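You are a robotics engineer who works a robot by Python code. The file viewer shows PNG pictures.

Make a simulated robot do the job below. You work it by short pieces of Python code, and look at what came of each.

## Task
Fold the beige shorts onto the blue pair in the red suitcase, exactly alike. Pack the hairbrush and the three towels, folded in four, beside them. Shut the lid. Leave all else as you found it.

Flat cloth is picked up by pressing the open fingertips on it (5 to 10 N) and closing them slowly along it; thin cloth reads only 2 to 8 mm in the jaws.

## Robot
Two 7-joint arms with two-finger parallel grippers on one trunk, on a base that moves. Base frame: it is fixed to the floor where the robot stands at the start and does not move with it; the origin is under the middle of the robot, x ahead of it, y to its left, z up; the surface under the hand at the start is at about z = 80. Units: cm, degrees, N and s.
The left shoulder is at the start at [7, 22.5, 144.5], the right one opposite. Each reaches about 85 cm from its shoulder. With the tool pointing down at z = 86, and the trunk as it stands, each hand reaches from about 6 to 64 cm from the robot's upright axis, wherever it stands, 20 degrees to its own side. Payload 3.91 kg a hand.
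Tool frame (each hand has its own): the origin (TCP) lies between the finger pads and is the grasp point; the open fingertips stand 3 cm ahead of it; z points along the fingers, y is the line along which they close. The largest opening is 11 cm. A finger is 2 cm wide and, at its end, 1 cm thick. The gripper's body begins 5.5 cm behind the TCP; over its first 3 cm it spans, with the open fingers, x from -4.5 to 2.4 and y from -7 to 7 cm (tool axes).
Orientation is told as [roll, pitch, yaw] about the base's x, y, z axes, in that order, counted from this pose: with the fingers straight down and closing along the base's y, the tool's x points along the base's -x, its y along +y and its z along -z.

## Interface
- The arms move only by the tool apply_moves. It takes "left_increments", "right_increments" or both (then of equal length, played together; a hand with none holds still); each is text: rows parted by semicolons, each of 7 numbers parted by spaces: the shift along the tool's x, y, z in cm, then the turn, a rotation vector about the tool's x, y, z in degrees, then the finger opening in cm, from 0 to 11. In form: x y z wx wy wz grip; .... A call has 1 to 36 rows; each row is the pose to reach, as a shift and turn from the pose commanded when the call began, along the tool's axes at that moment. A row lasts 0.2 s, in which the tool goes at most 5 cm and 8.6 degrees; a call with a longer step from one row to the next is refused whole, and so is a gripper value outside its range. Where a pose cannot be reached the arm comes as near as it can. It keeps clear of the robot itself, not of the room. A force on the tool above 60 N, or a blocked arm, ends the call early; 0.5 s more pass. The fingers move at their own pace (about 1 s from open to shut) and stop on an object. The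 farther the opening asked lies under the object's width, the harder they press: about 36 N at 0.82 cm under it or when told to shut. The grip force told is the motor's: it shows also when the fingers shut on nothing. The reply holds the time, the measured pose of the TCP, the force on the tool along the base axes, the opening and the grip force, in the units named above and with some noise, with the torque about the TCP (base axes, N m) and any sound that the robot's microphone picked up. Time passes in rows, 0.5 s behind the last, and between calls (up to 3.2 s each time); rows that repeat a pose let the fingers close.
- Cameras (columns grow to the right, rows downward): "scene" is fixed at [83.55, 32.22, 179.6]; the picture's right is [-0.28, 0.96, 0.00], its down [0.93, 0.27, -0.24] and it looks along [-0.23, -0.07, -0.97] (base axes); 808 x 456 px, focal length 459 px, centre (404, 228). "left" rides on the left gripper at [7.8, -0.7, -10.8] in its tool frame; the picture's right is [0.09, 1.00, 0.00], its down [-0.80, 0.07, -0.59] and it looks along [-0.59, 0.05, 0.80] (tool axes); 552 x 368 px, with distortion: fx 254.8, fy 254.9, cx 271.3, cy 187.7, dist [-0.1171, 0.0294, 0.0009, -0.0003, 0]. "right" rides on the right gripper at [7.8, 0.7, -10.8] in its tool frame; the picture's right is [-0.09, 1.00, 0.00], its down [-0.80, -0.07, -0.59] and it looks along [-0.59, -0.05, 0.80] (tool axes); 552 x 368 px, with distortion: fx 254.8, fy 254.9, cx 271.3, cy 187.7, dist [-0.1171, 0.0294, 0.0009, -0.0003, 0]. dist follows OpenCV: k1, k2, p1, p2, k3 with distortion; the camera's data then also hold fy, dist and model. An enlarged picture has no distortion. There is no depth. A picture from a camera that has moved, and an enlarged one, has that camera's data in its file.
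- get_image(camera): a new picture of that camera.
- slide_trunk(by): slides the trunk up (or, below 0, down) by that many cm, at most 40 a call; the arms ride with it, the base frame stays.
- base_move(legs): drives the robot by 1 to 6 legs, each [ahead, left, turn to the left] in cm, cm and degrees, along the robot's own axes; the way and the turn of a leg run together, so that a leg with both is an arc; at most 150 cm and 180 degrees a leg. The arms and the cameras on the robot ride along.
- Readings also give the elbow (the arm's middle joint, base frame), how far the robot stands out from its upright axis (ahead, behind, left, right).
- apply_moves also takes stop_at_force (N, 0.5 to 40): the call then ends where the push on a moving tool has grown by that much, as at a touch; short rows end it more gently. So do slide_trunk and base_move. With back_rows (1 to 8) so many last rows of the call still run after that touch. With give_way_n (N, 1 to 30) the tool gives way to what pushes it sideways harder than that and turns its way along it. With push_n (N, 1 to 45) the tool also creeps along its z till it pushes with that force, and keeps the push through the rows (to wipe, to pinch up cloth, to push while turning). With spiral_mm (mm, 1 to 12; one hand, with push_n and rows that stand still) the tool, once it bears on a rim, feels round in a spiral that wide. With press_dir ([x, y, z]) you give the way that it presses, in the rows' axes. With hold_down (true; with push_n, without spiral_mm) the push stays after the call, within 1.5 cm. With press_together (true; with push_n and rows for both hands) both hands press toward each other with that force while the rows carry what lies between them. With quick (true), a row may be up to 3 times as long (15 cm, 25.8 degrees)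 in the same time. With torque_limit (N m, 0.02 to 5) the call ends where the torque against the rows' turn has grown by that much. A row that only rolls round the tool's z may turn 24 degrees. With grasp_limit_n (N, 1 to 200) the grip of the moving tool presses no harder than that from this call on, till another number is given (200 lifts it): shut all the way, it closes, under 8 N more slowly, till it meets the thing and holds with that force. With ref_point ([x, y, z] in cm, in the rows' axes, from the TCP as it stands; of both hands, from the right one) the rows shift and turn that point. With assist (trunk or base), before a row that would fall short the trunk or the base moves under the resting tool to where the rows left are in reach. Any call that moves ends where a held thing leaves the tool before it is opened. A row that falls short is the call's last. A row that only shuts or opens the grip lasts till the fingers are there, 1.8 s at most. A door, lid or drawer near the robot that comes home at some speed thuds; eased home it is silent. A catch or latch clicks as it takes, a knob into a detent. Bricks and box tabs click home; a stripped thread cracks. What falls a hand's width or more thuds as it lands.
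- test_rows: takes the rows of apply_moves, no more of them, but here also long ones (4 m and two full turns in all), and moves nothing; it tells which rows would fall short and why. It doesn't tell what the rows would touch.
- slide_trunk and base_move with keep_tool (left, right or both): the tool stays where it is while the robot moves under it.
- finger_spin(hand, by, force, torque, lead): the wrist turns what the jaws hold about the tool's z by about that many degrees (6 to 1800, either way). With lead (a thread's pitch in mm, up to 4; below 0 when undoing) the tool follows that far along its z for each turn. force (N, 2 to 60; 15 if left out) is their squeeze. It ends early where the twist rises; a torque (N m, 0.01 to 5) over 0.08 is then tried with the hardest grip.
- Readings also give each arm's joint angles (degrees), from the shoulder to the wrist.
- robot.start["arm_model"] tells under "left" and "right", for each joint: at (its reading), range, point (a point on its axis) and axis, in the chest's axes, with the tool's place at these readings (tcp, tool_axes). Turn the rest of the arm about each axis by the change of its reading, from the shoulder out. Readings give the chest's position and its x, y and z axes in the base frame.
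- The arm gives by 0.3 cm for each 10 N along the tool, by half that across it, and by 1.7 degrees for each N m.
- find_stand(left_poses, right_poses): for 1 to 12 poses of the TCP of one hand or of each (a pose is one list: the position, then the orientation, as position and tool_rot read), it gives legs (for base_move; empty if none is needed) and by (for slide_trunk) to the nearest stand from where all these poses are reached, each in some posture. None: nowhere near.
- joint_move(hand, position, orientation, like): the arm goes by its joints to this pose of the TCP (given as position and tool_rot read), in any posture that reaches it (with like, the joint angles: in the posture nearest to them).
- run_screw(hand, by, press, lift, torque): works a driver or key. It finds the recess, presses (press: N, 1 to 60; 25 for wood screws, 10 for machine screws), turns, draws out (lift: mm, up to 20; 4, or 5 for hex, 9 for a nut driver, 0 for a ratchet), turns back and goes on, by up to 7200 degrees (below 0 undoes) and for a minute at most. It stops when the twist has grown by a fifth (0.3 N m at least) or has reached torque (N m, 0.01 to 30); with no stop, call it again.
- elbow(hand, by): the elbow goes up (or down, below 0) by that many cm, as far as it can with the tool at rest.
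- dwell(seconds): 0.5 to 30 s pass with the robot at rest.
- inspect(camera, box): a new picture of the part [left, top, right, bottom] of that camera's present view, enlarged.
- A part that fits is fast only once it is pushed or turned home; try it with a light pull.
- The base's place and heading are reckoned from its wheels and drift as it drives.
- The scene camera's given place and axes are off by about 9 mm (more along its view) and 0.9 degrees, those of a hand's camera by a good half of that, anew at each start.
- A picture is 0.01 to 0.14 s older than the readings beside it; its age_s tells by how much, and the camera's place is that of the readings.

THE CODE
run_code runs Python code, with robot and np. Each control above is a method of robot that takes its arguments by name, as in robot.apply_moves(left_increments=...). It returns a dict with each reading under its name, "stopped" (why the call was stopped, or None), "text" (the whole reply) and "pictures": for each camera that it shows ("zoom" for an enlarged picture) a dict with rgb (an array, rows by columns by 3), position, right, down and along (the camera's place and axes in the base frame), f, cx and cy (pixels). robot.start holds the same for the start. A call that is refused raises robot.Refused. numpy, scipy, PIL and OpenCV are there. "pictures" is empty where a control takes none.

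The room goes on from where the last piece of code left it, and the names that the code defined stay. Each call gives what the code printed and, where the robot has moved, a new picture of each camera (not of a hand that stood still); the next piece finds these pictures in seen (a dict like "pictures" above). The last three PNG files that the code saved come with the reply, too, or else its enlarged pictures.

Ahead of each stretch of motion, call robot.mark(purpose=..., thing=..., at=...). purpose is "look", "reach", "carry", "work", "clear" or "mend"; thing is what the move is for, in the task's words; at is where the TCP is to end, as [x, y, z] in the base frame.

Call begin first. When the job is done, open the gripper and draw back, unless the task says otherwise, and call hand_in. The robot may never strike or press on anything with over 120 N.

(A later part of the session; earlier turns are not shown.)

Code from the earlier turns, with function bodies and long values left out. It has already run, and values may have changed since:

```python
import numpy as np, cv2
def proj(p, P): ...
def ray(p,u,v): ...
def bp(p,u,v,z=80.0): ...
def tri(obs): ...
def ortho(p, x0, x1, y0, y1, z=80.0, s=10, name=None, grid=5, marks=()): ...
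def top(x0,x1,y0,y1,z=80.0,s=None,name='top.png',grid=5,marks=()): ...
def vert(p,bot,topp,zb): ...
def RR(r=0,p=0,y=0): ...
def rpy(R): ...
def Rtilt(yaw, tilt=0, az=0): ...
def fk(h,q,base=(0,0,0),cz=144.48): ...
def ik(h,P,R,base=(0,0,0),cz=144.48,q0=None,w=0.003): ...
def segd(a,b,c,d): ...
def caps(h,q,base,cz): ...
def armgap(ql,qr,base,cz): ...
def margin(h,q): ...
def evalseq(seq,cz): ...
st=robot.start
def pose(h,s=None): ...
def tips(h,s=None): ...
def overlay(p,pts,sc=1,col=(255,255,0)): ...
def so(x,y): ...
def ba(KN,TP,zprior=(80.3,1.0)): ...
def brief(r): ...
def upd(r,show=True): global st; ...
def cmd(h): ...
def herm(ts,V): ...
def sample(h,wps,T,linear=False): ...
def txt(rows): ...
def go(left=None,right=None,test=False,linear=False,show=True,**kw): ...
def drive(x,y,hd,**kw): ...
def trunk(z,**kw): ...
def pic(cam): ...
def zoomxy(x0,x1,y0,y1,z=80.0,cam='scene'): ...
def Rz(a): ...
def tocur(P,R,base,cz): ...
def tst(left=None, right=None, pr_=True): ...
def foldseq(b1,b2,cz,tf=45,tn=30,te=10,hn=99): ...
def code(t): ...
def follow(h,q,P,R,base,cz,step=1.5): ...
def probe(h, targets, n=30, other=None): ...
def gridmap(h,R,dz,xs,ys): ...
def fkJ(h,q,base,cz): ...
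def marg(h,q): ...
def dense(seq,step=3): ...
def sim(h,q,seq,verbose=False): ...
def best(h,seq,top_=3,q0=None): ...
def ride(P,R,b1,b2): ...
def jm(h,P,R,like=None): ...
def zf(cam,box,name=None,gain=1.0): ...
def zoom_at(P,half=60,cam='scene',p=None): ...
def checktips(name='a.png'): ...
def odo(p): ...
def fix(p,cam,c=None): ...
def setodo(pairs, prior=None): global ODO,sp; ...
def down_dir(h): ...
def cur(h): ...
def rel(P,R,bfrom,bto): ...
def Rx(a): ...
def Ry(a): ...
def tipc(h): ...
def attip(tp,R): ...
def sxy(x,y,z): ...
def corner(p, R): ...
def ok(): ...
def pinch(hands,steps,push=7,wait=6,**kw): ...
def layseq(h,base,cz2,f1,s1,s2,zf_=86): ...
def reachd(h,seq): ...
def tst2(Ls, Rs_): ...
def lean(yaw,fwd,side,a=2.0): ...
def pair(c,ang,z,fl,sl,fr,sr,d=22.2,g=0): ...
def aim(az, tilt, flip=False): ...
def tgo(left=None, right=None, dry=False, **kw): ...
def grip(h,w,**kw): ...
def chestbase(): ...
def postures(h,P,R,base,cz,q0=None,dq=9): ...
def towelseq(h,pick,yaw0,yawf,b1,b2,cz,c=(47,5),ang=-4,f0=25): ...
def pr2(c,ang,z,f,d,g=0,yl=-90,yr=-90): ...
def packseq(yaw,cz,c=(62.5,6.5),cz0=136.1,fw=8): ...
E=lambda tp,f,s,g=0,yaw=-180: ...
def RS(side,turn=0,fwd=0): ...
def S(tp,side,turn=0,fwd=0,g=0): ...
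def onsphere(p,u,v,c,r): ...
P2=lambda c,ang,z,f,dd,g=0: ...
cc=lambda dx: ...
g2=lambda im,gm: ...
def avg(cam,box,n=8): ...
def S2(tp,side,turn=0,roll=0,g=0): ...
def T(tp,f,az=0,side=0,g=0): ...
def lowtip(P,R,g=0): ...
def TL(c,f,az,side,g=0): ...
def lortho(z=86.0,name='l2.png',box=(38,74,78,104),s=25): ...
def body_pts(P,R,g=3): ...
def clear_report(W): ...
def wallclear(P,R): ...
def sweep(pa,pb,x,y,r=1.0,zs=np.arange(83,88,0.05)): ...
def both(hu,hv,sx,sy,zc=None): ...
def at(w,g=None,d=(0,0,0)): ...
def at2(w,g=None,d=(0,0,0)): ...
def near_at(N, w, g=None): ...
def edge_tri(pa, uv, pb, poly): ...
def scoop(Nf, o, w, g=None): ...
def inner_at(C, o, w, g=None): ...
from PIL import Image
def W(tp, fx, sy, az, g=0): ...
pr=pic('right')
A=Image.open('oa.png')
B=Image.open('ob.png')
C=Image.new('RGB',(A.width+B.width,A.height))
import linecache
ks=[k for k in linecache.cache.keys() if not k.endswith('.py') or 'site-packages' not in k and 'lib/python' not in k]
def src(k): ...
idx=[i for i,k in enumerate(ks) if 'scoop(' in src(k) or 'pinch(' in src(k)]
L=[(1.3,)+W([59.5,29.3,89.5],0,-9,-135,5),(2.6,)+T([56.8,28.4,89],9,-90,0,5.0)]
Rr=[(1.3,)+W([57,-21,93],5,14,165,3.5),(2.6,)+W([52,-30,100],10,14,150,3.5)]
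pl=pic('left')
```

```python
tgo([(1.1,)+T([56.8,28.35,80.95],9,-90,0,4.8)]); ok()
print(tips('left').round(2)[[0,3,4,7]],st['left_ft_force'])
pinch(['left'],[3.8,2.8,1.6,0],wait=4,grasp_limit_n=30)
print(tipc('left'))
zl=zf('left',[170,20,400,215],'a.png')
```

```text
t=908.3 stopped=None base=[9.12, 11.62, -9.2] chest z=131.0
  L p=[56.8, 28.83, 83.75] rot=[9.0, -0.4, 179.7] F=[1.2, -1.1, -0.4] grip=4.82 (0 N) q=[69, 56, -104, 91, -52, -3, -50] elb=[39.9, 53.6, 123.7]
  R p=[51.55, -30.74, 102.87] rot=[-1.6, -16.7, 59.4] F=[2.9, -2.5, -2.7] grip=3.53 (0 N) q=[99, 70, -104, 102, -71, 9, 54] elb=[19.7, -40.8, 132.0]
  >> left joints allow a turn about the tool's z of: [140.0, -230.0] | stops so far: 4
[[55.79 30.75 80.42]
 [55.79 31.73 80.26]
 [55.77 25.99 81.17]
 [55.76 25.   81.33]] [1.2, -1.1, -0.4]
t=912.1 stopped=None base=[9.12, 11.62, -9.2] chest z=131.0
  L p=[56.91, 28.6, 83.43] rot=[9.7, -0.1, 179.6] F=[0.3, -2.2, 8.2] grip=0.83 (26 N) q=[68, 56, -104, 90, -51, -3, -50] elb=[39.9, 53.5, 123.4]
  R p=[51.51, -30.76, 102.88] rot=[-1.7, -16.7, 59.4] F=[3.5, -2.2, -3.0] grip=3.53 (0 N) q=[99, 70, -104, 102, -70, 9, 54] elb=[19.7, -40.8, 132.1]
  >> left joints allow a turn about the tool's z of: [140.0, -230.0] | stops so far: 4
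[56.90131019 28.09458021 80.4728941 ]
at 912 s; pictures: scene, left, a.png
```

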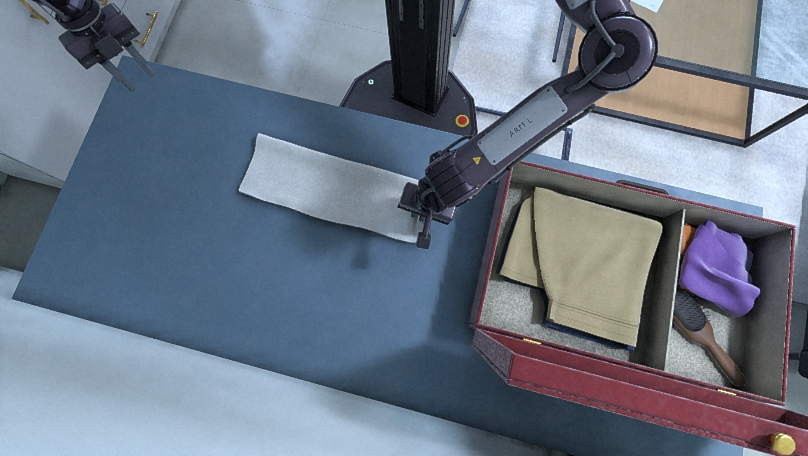

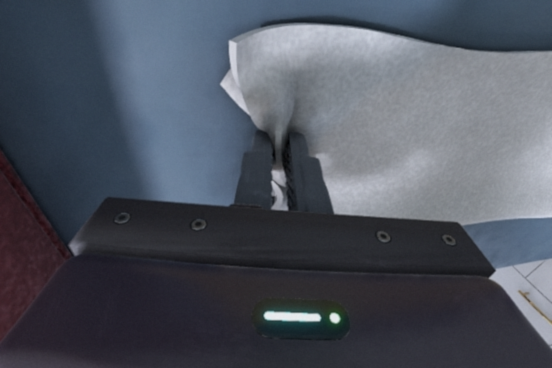

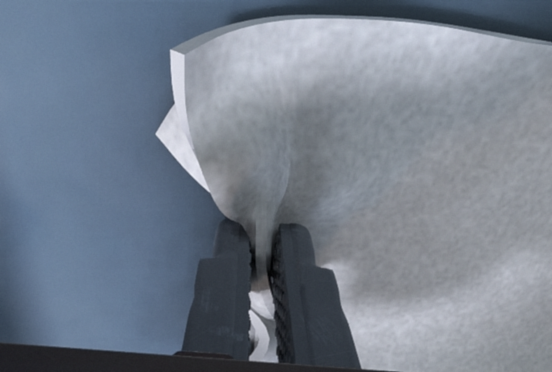

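```python
robot.mark(purpose='work',thing='grey towel',at=[56.9,22,98])
tgo([(0.8,)+T([56.9,30.5,85],10,-90,0,0),(1.7,)+T([56.9,32.3,92],10,-90,0,0),(2.4,)+T([56.9,30,96],6,-90,0,0),(3.5,)+T([56.9,20,95.5],0,-90,0,0)]); ok()
top(40,70,-20,40,80.8,18,'top.png',5)
pr=pic('right'); zf('right',[230,100,480,260],'a.png')
```

```text
t=917.0 stopped=None base=[9.12, 11.62, -9.2] chest z=130.9
  L p=[56.83, 20.08, 97.99] rot=[-0.7, 0.0, -179.9] F=[1.7, -0.3, -0.6] grip=0.68 (30 N) q=[100, 42, -116, 105, -69, 2, -20] elb=[45.3, 47.8, 133.6]
  R p=[51.54, -30.73, 102.88] rot=[-1.6, -16.7, 59.4] F=[1.5, -1.9, -2.4] grip=3.53 (0 N) q=[102, 70, -107, 102, -70, 10, 55] elb=[19.7, -40.79, 132.4]
  >> left joints allow a turn about the tool's z of: [170.0, -190.0] | stops so far: 4
at 918 s; pictures: scene, left, top.png, a.png
```

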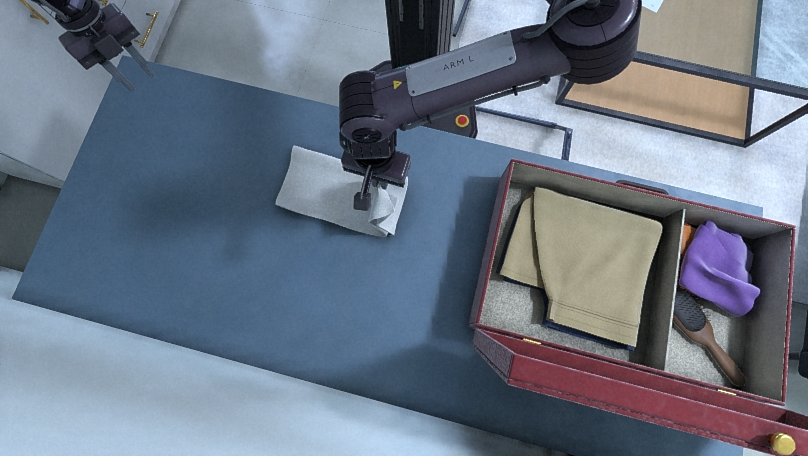

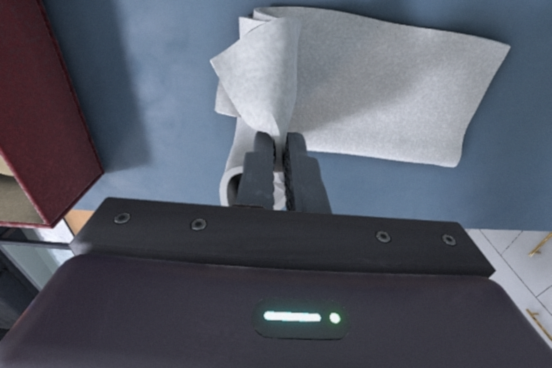

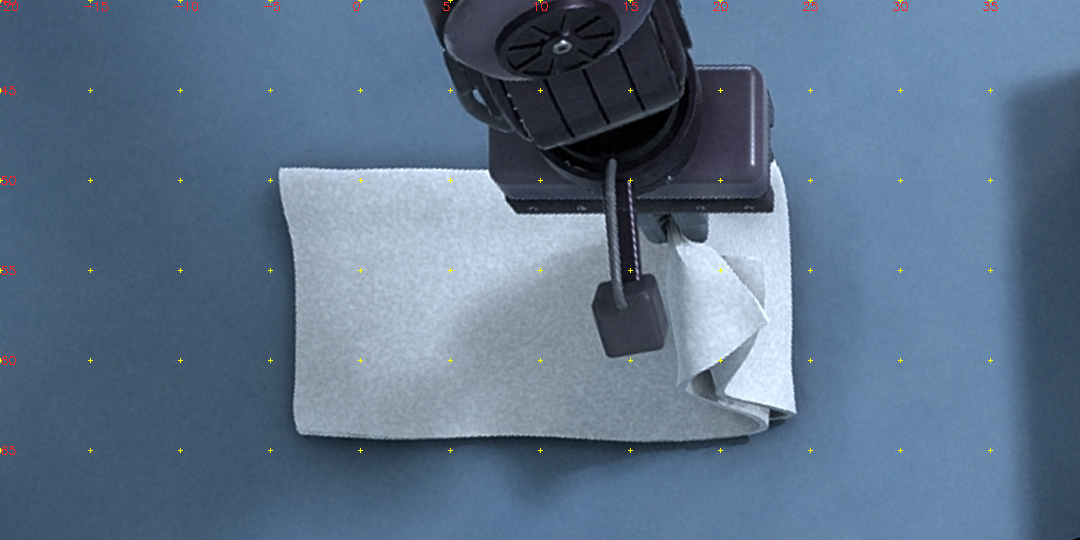

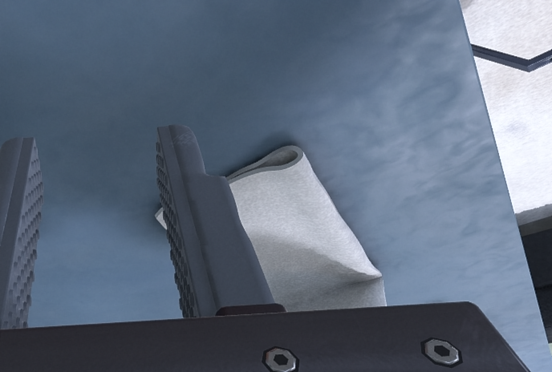

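```python
robot.mark(purpose='work',thing='grey towel',at=[57.1,0,86])
tgo([(1.0,)+T([57,11,93],-3,-90,2,0),(1.9,)+T([57.1,4,87.8],-6,-90,3,0),(2.7,)+T([57.2,0.6,83.0],-8,-90,3,0)]); ok()
pl=pic('left'); ortho(pl,46,68,-8,22,81.5,32,'oa.png',1,())
top(40,70,-10,30,81.2,24,'top.png',5)
zf('right',[230,100,480,260],'a.png')
```

```text
t=920.7 stopped=None base=[9.12, 11.62, -9.2] chest z=130.9
  L p=[57.17, 0.42, 85.29] rot=[-8.9, 2.5, -179.9] F=[2.1, -0.2, -0.7] grip=0.68 (30 N) q=[81, -6, -120, 60, -67, 3, -11] elb=[47.5, 23.5, 125.2]
  R p=[51.53, -30.75, 102.88] rot=[-1.7, -16.7, 59.4] F=[2.9, -1.2, -1.1] grip=3.53 (0 N) q=[102, 70, -107, 103, -70, 9, 55] elb=[19.7, -40.8, 132.5]
  >> left joints allow a turn about the tool's z of: [180.0, -200.0] | stops so far: 4
at 921 s; pictures: scene, left, oa.png, top.png, a.png
```

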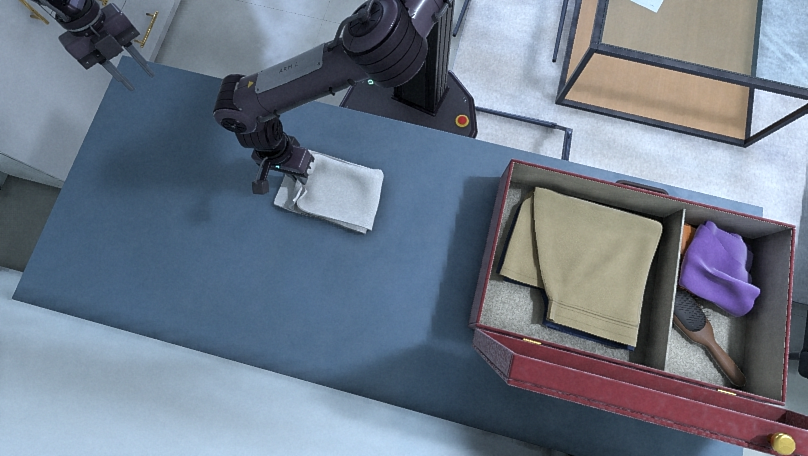

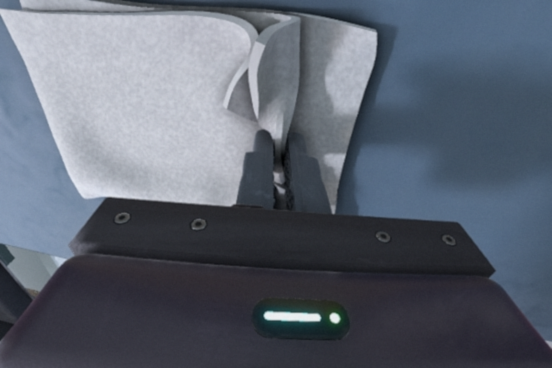

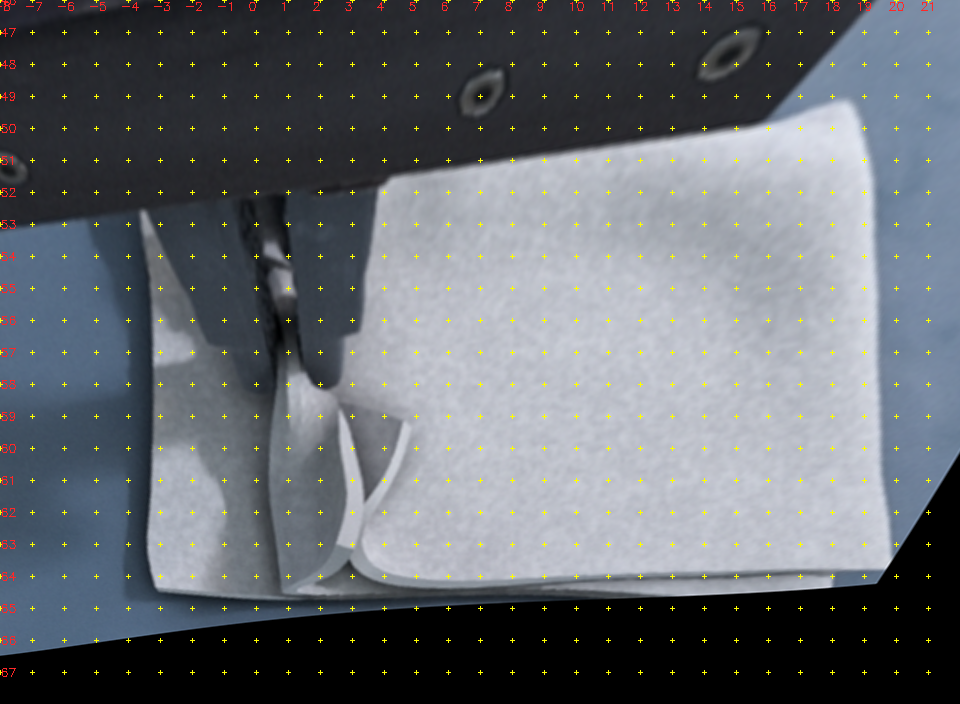

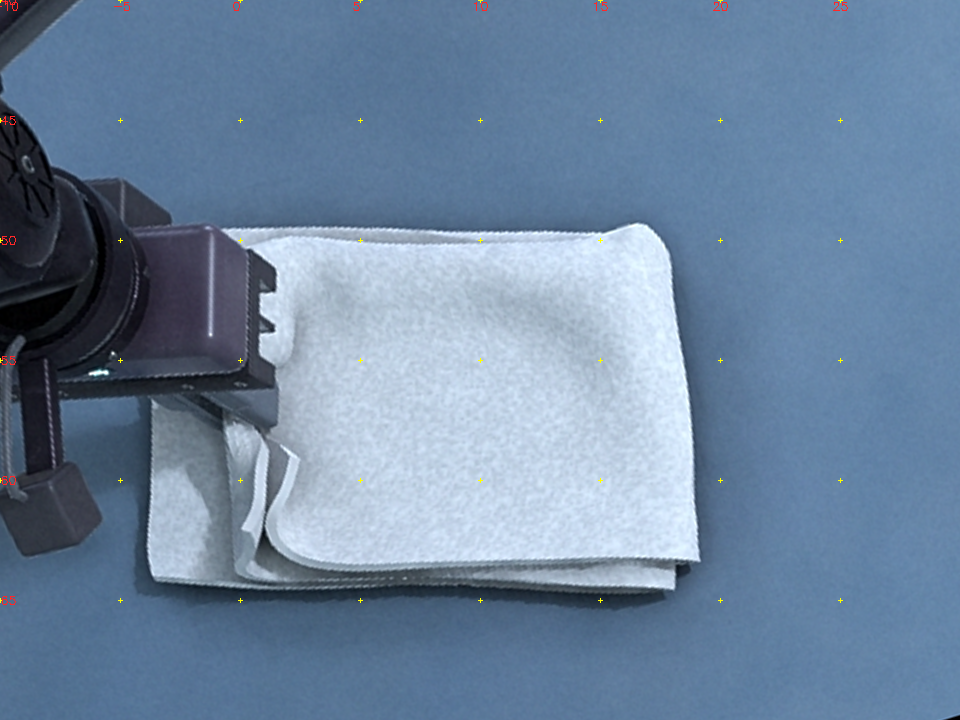

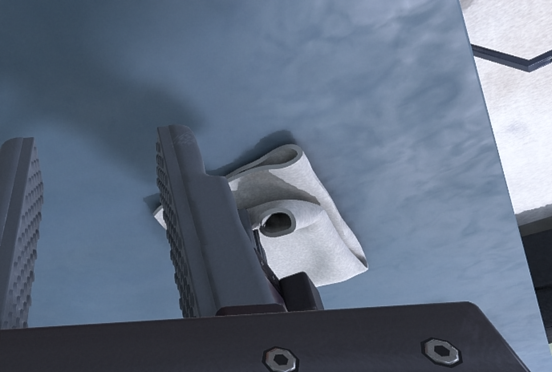

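```python
robot.mark(purpose='work',thing='grey towel',at=[57,-2.5,87])
tgo([(0.4,)+T([57.2,0.5,83.1],-8,-90,3,2.2),(1.1,)+T([57.2,-2.0,83.6],-9,-90,3,6.6),(1.6,)+T([57.2,-2.3,84.8],-11,-90,5,6.6)]); ok()
pl=pic('left'); ortho(pl,46,68,-8,22,81.5,32,'oa.png',1,())
top(40,70,-10,30,81.2,24,'top.png',5)
z=avg('right',[270,130,400,220],4); Image.fromarray(z['rgb']).save('a.png')
```

```text
t=922.6 stopped=None base=[9.12, 11.62, -9.2] chest z=130.9
  L p=[57.19, -2.77, 87.76] rot=[-11.0, 5.5, -179.7] F=[1.8, -1.5, -3.5] grip=6.62 (0 N) q=[83, -12, -119, 56, -71, 2, -9] elb=[46.4, 20.3, 126.11]
  R p=[51.52, -30.78, 102.87] rot=[-1.7, -16.7, 59.4] F=[3.1, -0.5, -1.0] grip=3.53 (0 N) q=[102, 70, -107, 103, -70, 9, 55] elb=[19.7, -40.8, 132.5]
  >> left joints allow a turn about the tool's z of: [170.0, -200.0] | stops so far: 4
at 923 s; pictures: scene, left, oa.png, top.png, a.png
```

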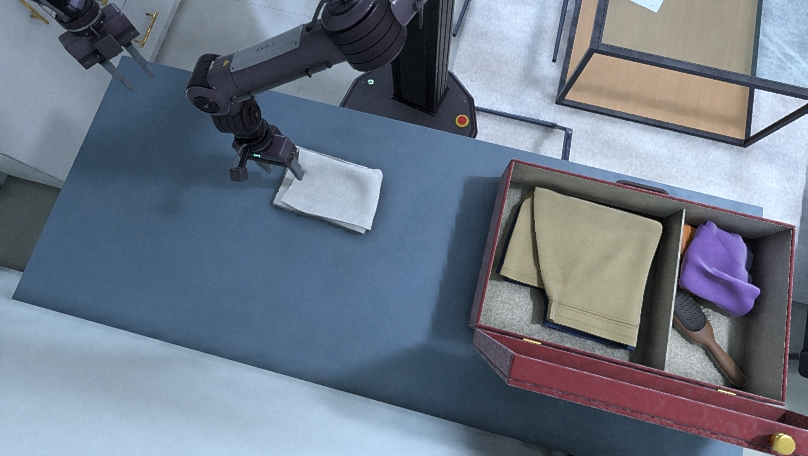

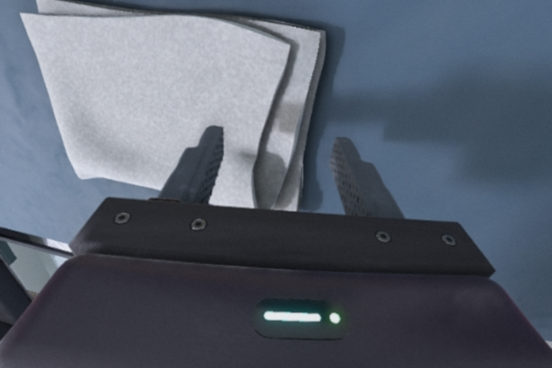

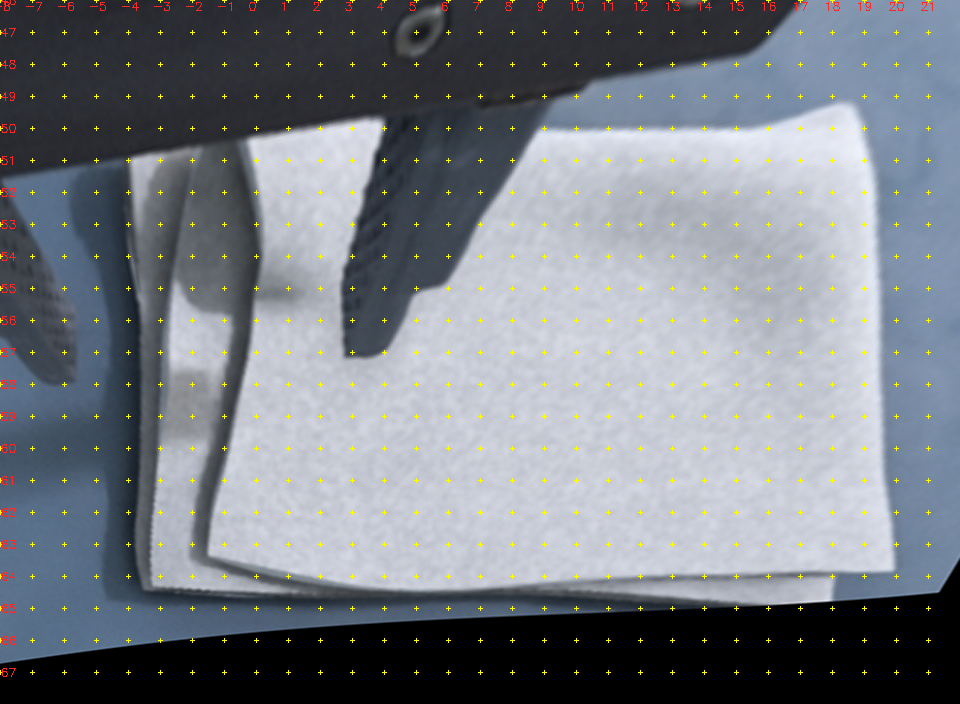

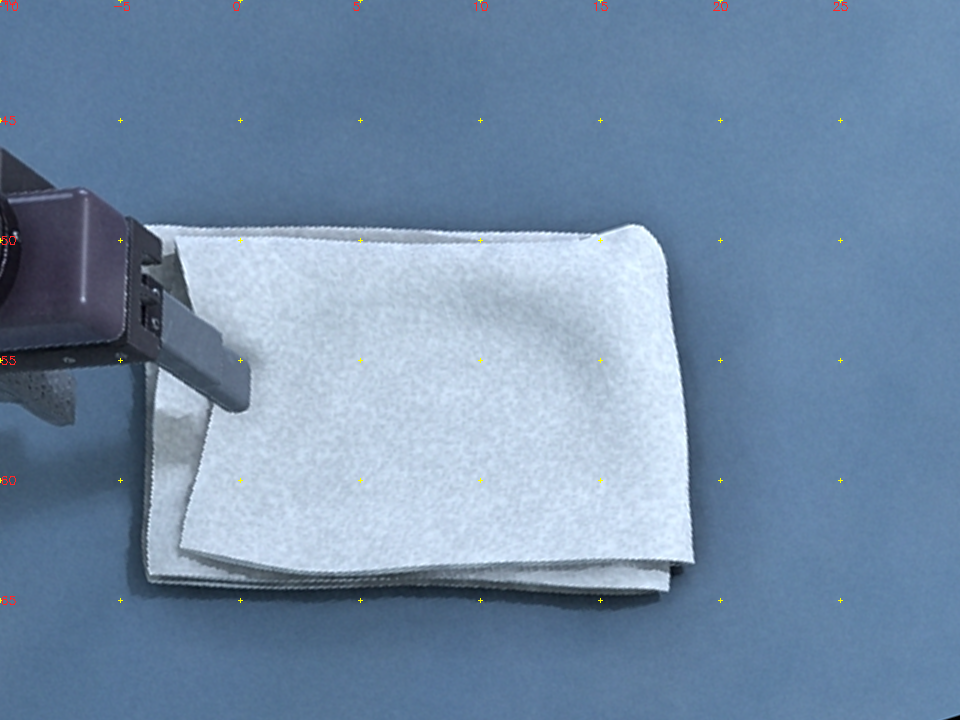

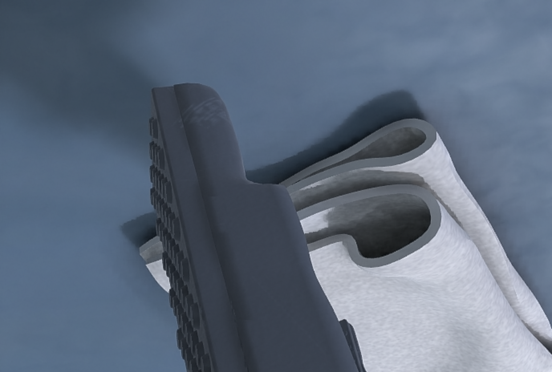

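```python
z=avg('scene',[665,205,785,335],10)
Image.fromarray(cv2.resize(g2(z['rgb'],0.8),None,fx=2,fy=2,interpolation=cv2.INTER_CUBIC)).save('a.png')
ortho(z,38,66,79,104,85,36,'b.png',1,())
```

```text
at 923 s; pictures: a.png, b.png
```

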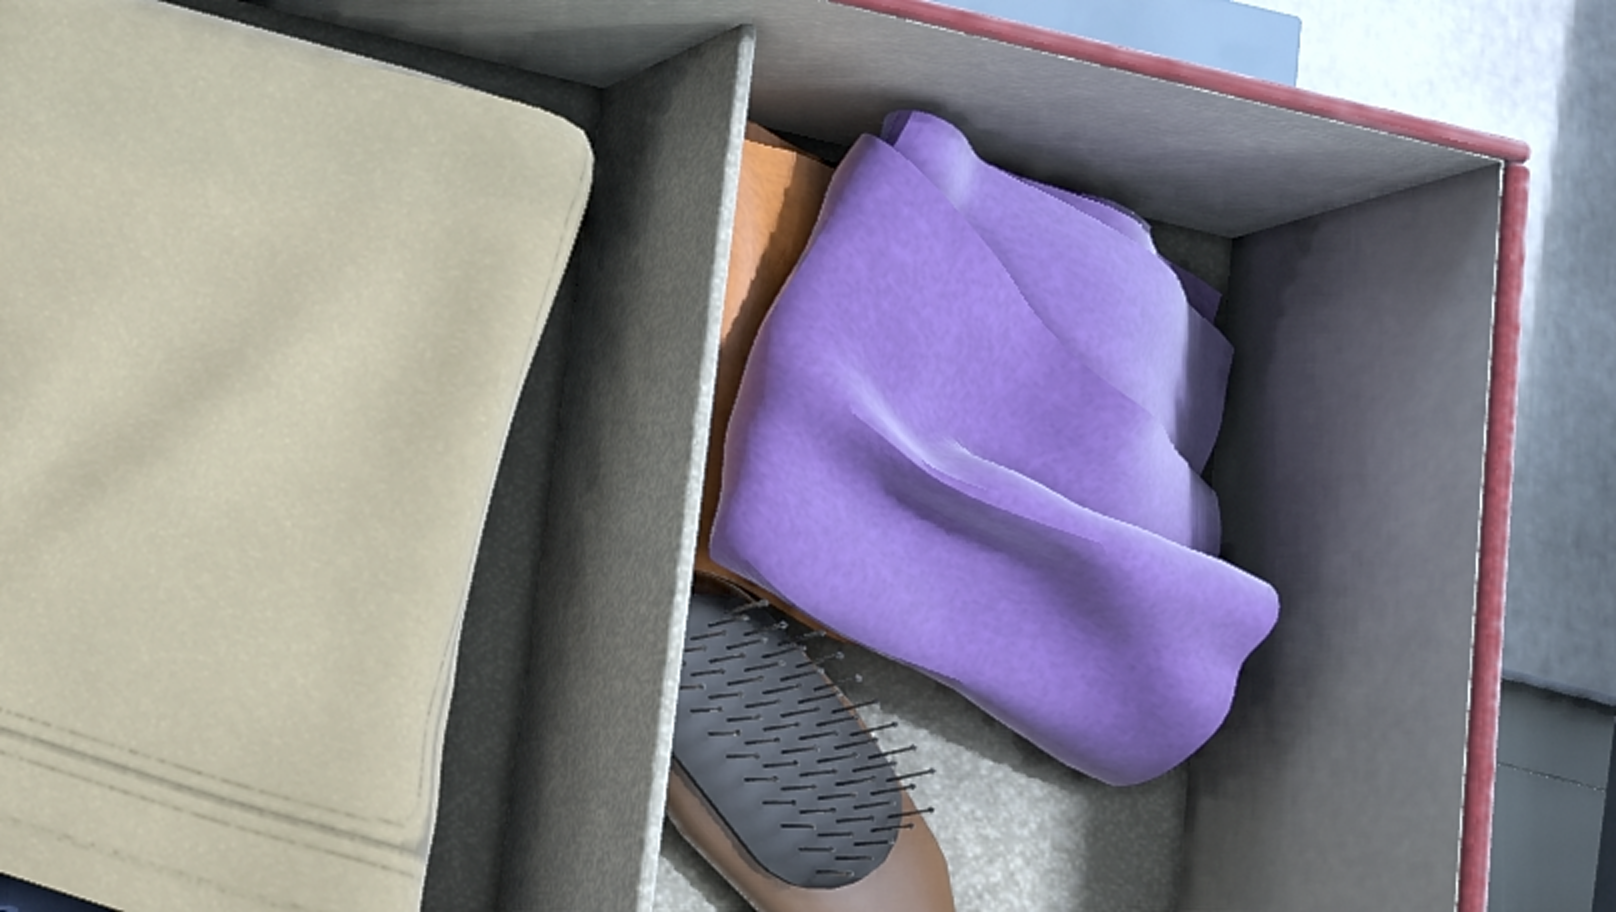

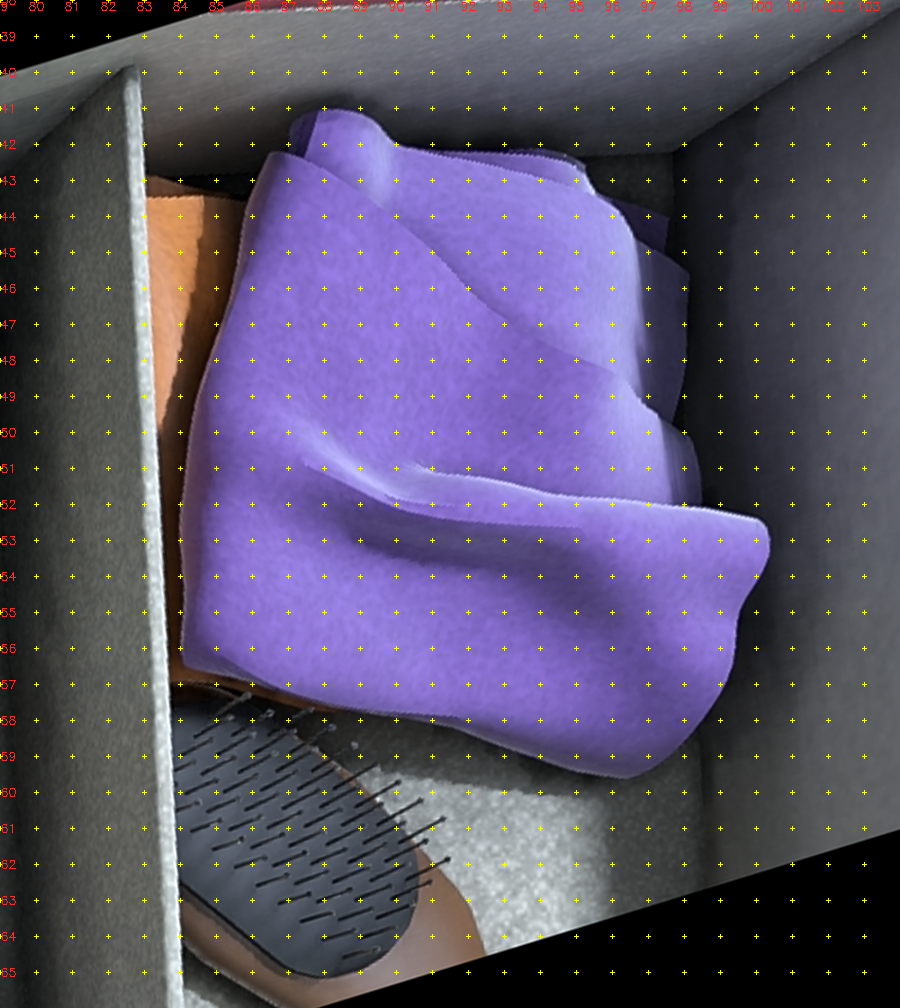

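```python
q0=np.array(st['left_joint angles']); cb=chestbase(); cz=st['chest position'][2]
for o in ((12,0,38),(12,6,36),(14,8,34),(10,4,40)):
    Wt=[T([57.5,2,93],-6,-88,6,6.6),T([59,25,103],2,-70,12,6.6),T([58,53,107],8,-38,24,6.6),T([55,79,107],10,-10,33,6.6)]
    Wt=[w[:2]+(cb,cz) for w in Wt]
    A=TL([49.2,94,89.5+15],*o,6.6); B=TL([49.2,94,89.5],*o,6.6); C=TL([49.2,94,84.95],*o,6.6); D=TL([44.3,93.8,84.9],*o,11)
    seq=[cur('left')[:2]+(cb,cz)]+Wt+[A[:2]+(cb,cz)]+[x[:2]+(cb,cz-15) for x in (B,C,D)]
    w,Q=sim('left',q0,seq,False); print(o,w,Q[-1].round(0),[wallclear(*x[:2]) for x in (C,D)])
    for x in (C,D):
        P,R,g=x; print('   far tip',(P+R@[-1,g/2,3]).round(1),(P+R@[-1,-g/2,3]).round(1))
```

```text
(12, 0, 38) (-10.7, 'reach', '21/48') [  98.   95. -113.   48.  -45.  -13.  -42.] [(np.float64(3.2), np.float64(4.4), np.float64(9.0), np.float64(88.9)), (np.float64(0.7), np.float64(4.2), np.float64(9.5), np.float64(89.2))]
   far tip [56.6 93.  86.2] [50.2 93.9 85.1]
   far tip [56.  92.3 86.9] [45.3 93.7 85.1]
(12, 6, 36) (-10.7, 'reach', '21/48') [  92.   89. -111.   39.  -49.   -9.  -36.] [(np.float64(4.2), np.float64(4.4), np.float64(9.2), np.float64(89.2)), (np.float64(1.6), np.float64(4.4), np.float64(9.5), np.float64(89.5))]
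   far tip [56.7 93.9 86.2] [50.2 94.  85.1]
   far tip [56.1 93.6 86.9] [45.3 93.8 85.1]
(14, 8, 34) (-10.7, 'reach', '21/48') [  92.   89. -109.   37.  -49.   -7.  -36.] [(np.float64(4.2), np.float64(4.5), np.float64(9.0), np.float64(89.3)), (np.float64(1.6), np.float64(4.6), np.float64(9.3), np.float64(89.7))]
   far tip [56.6 94.  86.5] [50.2 94.  85.2]
   far tip [56.1 93.8 87.3] [45.3 93.8 85.1]
(10, 4, 40) (-10.7, 'reach', '21/48') [  94.   91. -113.   44.  -47.  -15.  -36.] [(np.float64(4.3), np.float64(3.8), np.float64(9.7), np.float64(88.8)), (np.float64(1.6), np.float64(3.8), np.float64(10.0), np.float64(89.0))]
   far tip [56.7 93.7 86. ] [50.2 94.  85.1]
   far tip [56.2 93.3 86.5] [45.3 93.8 85. ]
at 923 s; pictures: none, as the robot has not moved
```

```python
o=(12,6,37)
A=TL([49.2,94,104.5],*o,6.6); B=TL([49.2,94,89.5],*o,6.6); C=TL([49.2,94,84.95],*o,6.6); D=TL([44.3,93.8,84.9],*o,11)
Wt=[T([57.5,2,93],-6,-88,6,6.6),T([60,25,103],2,-70,12,6.6),T([60,53,107],10,-38,24,6.6),T([56,79,107],12,-10,33,6.6)]
seq=[cur('left')[:2]+(cb,cz)]+[w[:2]+(cb,cz) for w in Wt]+[A[:2]+(cb,cz)]+[x[:2]+(cb,cz-15) for x in (B,C,D)]
w,Q=sim('left',q0,seq,True); print(w); print(np.round(Q[17:25]))
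L=[(t,)+x for t,x in zip((1.0,2.4,3.9,5.2,6.2),Wt+[A])]
Rr=[(2.5,)+W([57,-28,108],0,25,178,3.5)]
tgo(L,Rr,dry=True)
```

```text
[56.9 -2.9 87.7] [  83.  -11. -120.   56.  -72.    3.  -10.] 10 torso elb [ 46.  16. 126.]
     [57.2  1.7 96. ] [  93.    6. -112.   81.  -75.    0.   -3.] 9 j5 elb [ 49.  25. 132.]
     [ 59.4  24.9 105.9] [ 109.   55. -111.  113.  -78.   -4.   -4.] 6 j5 elb [ 40.  49. 136.]
     [ 58.8  52.4 109.7] [ 119.   97. -110.  109.  -82.  -20.  -21.] 2 j5 elb [ 22.  58. 130.]
     [ 55.1  77.5 109.5] [ 118.  104. -108.   78.  -69.  -30.  -39.] 15 j5 elb [ 19.  58. 128.]
     [ 52.9  92.9 108.2] [ 107.   83. -121.   32.  -53.  -10.  -39.] 22 j4 elb [ 29.  57. 132.]
     [52.9 92.9 93.2] [ 107.   83. -121.   32.  -53.  -10.  -39.] 22 j4 elb [ 29.  57. 117.]
     [52.9 92.9 88.6] [  94.   80. -124.   31.  -46.   -1.  -29.] 21 j4 elb [ 30.  56. 115.]
     [50.2 92.6 88.9] [ 105.   90. -123.   41.  -48.  -11.  -36.] 24 j3 elb [ 25.  58. 115.]
(1.8, 'j5', '21/48')
[[ 113.   74. -113.  117.  -80.  -11.   -8.]
 [ 115.   79. -113.  116.  -81.  -13.  -10.]
 [ 116.   83. -113.  116.  -82.  -14.  -12.]
 [ 116.   87. -112.  115.  -82.  -16.  -14.]
 [ 117.   91. -112.  113.  -82.  -17.  -16.]
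 [ 118.   94. -111.  111.  -82.  -19.  -19.]
 [ 119.   97. -110.  109.  -82.  -20.  -21.]
 [ 119.   99. -110.  107.  -82.  -22.  -23.]]
6.2 s every row is in reach
at 923 s; pictures: scene
```

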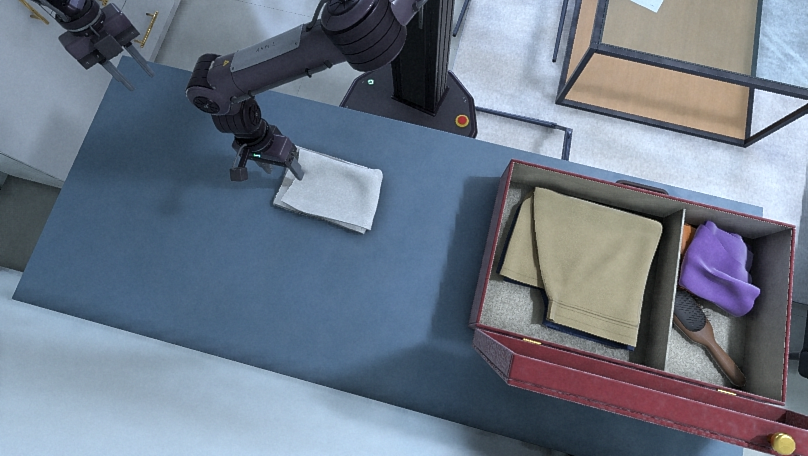

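```python
Wt=[T([57.5,2,92],-5,-88,7,6.6),T([60,25,98.5],6,-70,15,6.6),T([60,53,102],12,-38,28,6.6),T([56,79,104],13,-10,35,6.6)]
seq=[cur('left')[:2]+(cb,cz)]+[w[:2]+(cb,cz) for w in Wt]+[A[:2]+(cb,cz)]+[x[:2]+(cb,cz-15) for x in (B,C,D)]
w,Q=sim('left',q0,seq,False); print(w); assert w[0]>7
L=[(t,)+x for t,x in zip((0.9,2.2,3.7,5.0,6.0),Wt+[A])]
robot.mark(purpose='mend',thing='purple towel',at=[52.9,92.9,93.2])
tgo(L,Rr); ok()
zA=avg('left',[100,20,460,260],4)
trunk(116); ok()
zB=avg('left',[100,20,460,260],6); Image.fromarray(cv2.resize(zB['rgb'],None,fx=2,fy=2,interpolation=cv2.INTER_CUBIC)).save('l.png')
Image.fromarray(cv2.resize(zA['rgb'],None,fx=2,fy=2,interpolation=cv2.INTER_CUBIC)).save('l0.png')
l=lortho(85.3,box=(38,64,80,104),s=36)
print(tips('left').round(2))
```

```text
(10.0, 'torso', '0/47')
t=929.1 stopped=None base=[9.12, 11.62, -9.2] chest z=130.9
  L p=[52.36, 93.32, 107.79] rot=[13.3, 37.0, -82.9] F=[1.4, -3.8, -1.8] grip=6.62 (0 N) q=[106, 87, -122, 38, -51, -9, -35] elb=[27.7, 61.6, 130.5]
  R p=[57.15, -29.09, 110.68] rot=[1.4, -24.6, 87.8] F=[3.0, 0.2, -1.9] grip=3.53 (0 N) q=[115, 50, -120, 77, -76, 40, 21] elb=[27.9, -36.2, 138.5]
  >> left joints allow a turn about the tool's z of: [130.0, -240.0] | right joints allow a turn about the tool's z of: [160.0, -200.0] | stops so far: 4
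t=931.4 stopped=None base=[9.12, 11.62, -9.2] chest z=116.0
  L p=[52.19, 93.41, 93.0] rot=[12.9, 37.0, -82.9] F=[1.6, -1.9, -1.8] grip=6.62 (0 N) q=[110, 88, -125, 40, -52, -11, -35] elb=[27.2, 61.8, 115.6]
  R p=[57.21, -29.16, 95.82] rot=[1.4, -24.6, 87.7] F=[1.2, -0.6, -1.8] grip=3.53 (0 N) q=[115, 49, -120, 76, -76, 40, 20] elb=[27.9, -36.1, 123.6]
  >> stops so far: 4
[[49.48 94.49 89.47]
 [49.28 96.07 90.68]
 [48.3  96.09 90.5 ]
 [48.5  94.5  89.29]
 [55.99 94.4  90.65]
 [55.8  95.99 91.86]
 [56.78 95.98 92.03]
 [56.98 94.39 90.83]]
at 931 s; pictures: scene, right, left, l.png, l0.png, l2.png
```

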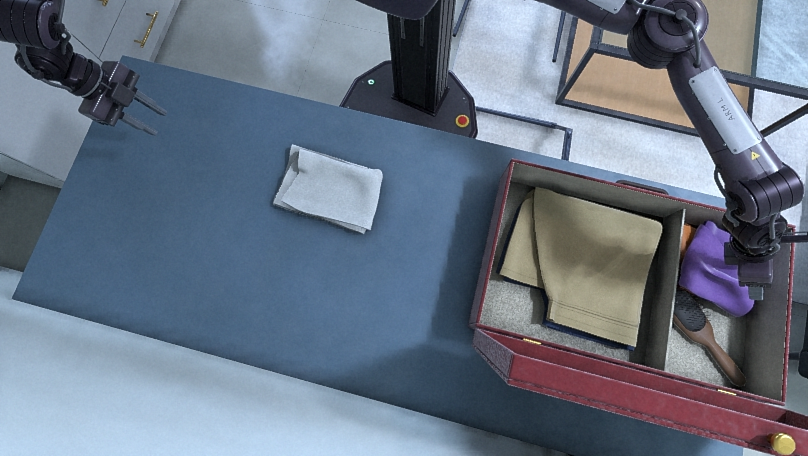

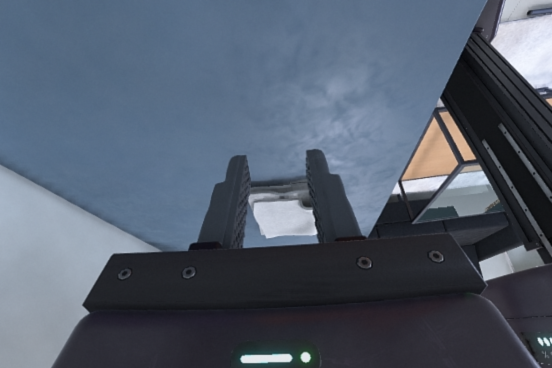

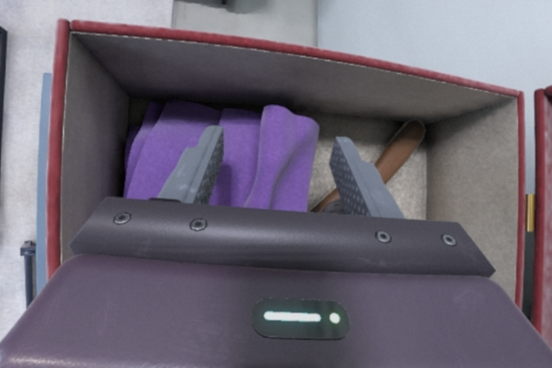

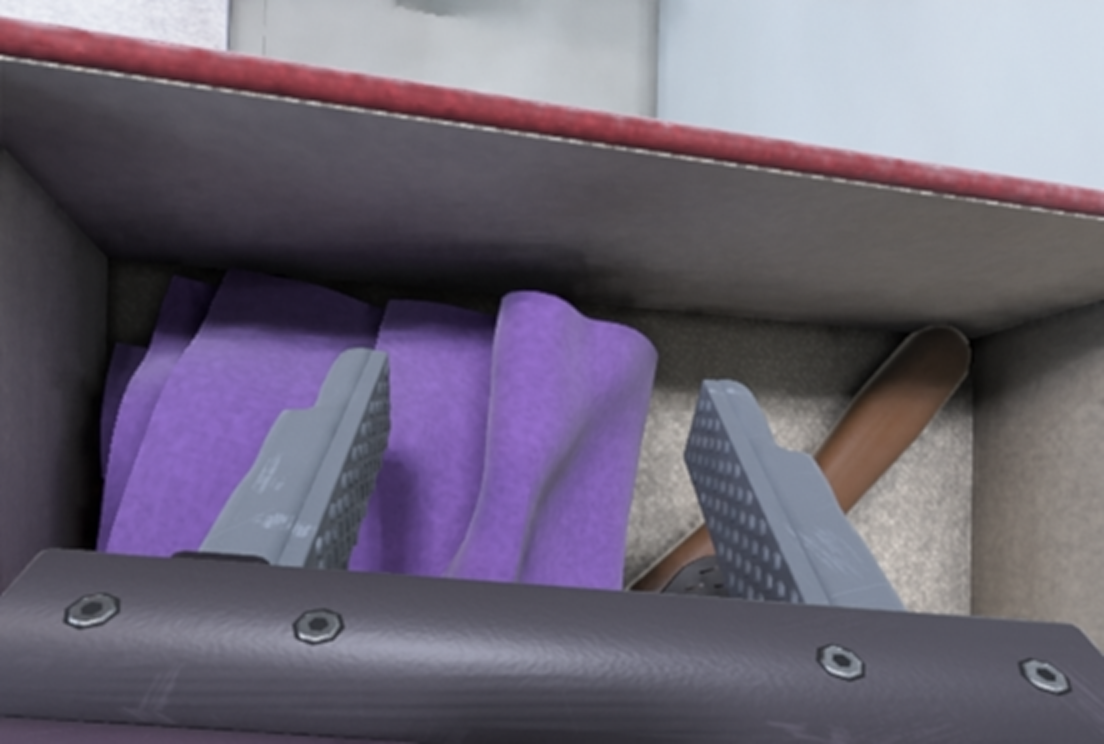

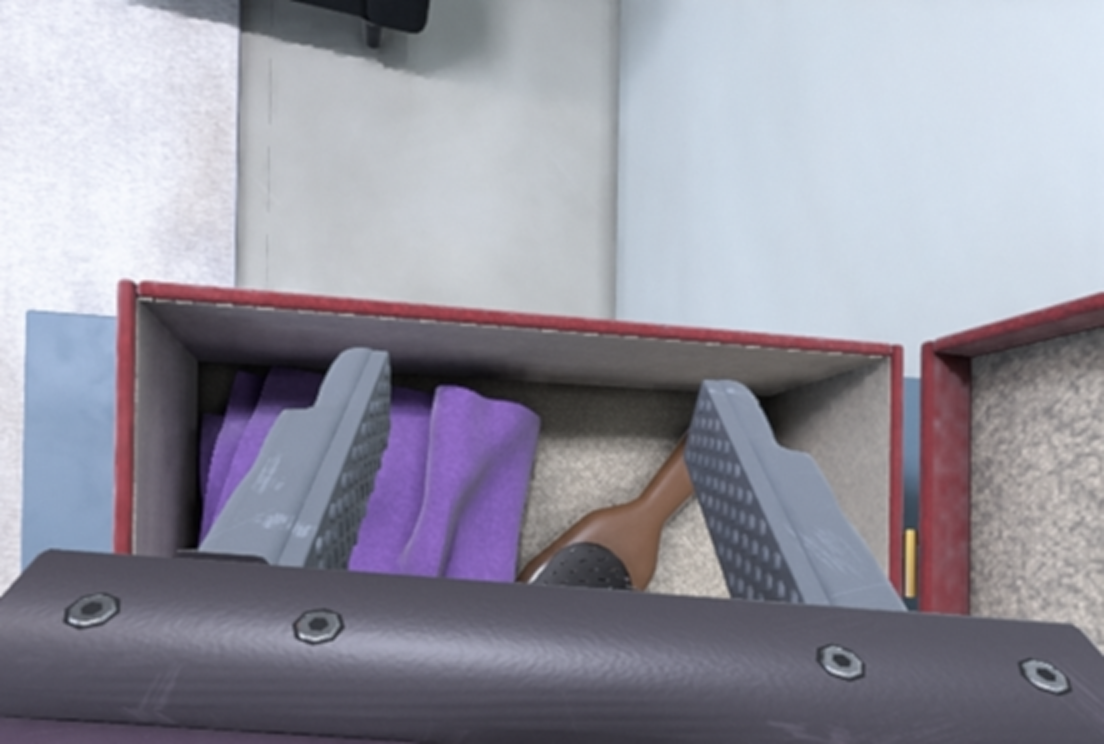

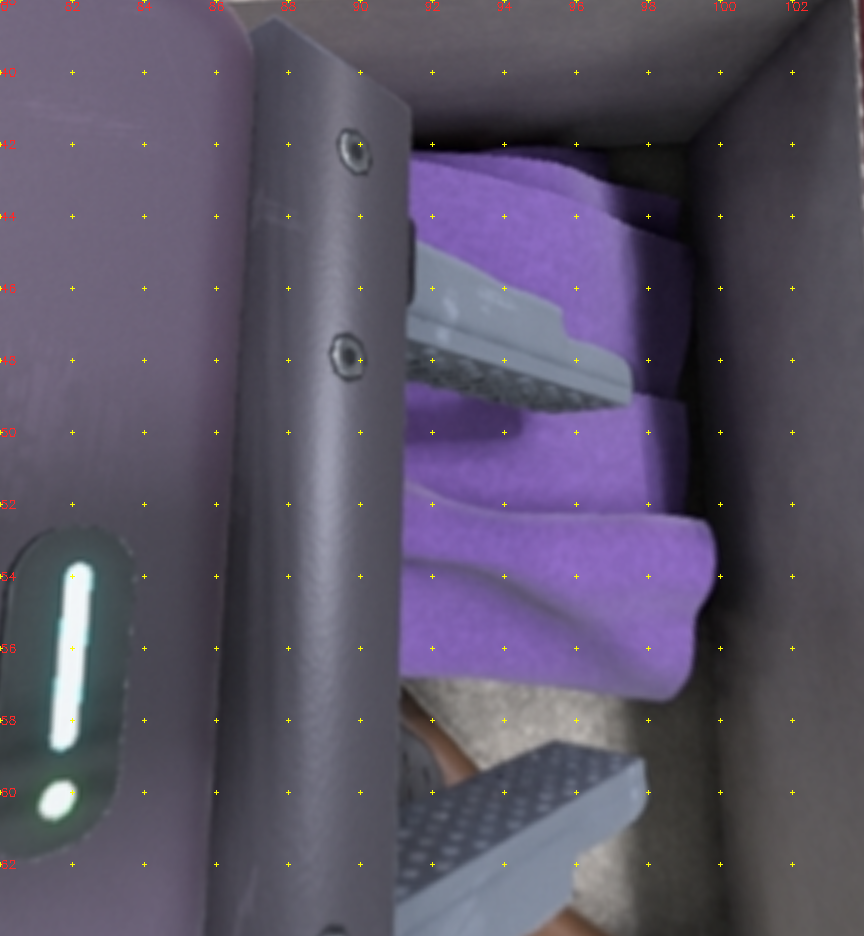

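```python
for nm,a,b in (('ridge tip',(447,386),(518,291)),('2nd corner',(270,369),(228,270)),('3rd corner',(236,372),(174,276)),('far fold',(540,420),(657,355)),('near edge3',(202,415),(114,345))):
    print(nm,tri([(zA,a[0]/2,a[1]/2),(zB,b[0]/2,b[1]/2)]))
zs=z
for zz in (82,83,84,85,86): print(zz,bp(zB,385/2,300/2,zz).round(2),bp(zs,1218/2,492/2,zz).round(2),'| 2nd',bp(zB,228/2,270/2,zz).round(2),bp(zs,1234/2,347/2,zz).round(2))
```

```text
ridge tip (array([52.86383132, 99.55657959, 85.86994899]), [np.float64(0.0214911333943838), np.float64(0.02149113339437022)])
2nd corner (array([ 44.18569402, 100.26387342,  81.89882421]), [np.float64(0.0761172911140659), np.float64(0.07611729111406801)])
3rd corner (array([ 42.39463522, 100.11363714,  80.96958914]), [np.float64(0.0844113435540568), np.float64(0.08441134355407727)])
far fold (array([58.16181716, 98.76969703, 83.82437786]), [np.float64(0.08995841637795117), np.float64(0.08995841637796546)])
near edge3 (array([40.86000052, 97.6691568 , 81.00947433]), [np.float64(0.04342204784766375), np.float64(0.043422047847658775)])
82 [ 49.16 100.    82.  ] [ 49.07 100.32  82.  ] | 2nd [ 44.27 100.27  82.  ] [ 44.39 100.22  82.  ]
83 [49.15 99.69 83.  ] [49.42 99.63 83.  ] | 2nd [44.47 99.94 83.  ] [44.78 99.54 83.  ]
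84 [49.14 99.37 84.  ] [49.77 98.94 84.  ] | 2nd [44.66 99.61 84.  ] [45.18 98.85 84.  ]
85 [49.13 99.05 85.  ] [50.11 98.25 85.  ] | 2nd [44.86 99.28 85.  ] [45.58 98.16 85.  ]
86 [49.12 98.74 86.  ] [50.46 97.56 86.  ] | 2nd [45.05 98.96 86.  ] [45.97 97.47 86.  ]
at 931 s; pictures: none, as the robot has not moved
```

```python
robot.mark(purpose='mend',thing='purple towel',at=[53.3,93,89.3])
tgo([(1.3,)+TL([49.6,94.2,85.5],*o,6.6)]); ok()
zC=avg('left',[120,60,360,220],6); Image.fromarray(cv2.resize(g2(zC['rgb'],0.8),None,fx=2,fy=2,interpolation=cv2.INTER_CUBIC)).save('l.png')
print(tips('left').round(2)[:4])
```

```text
t=933.6 stopped=None base=[9.12, 11.62, -9.2] chest z=116.0
  L p=[53.75, 92.59, 88.91] rot=[12.0, 37.2, -84.5] F=[0.8, -1.7, -0.8] grip=6.62 (0 N) q=[98, 82, -130, 38, -45, -3, -24] elb=[29.7, 61.0, 115.3]
  R p=[57.24, -29.16, 95.75] rot=[1.4, -24.6, 87.7] F=[0.8, -0.5, -1.4] grip=3.53 (0 N) q=[115, 49, -120, 76, -76, 40, 20] elb=[27.9, -36.1, 123.6]
  >> left joints allow a turn about the tool's z of: [140.0, -200.0] | stops so far: 4
[[51.01 93.73 85.42]
 [50.86 95.31 86.63]
 [49.88 95.34 86.46]
 [50.03 93.76 85.25]]
at 934 s; pictures: scene, left, l.png
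```

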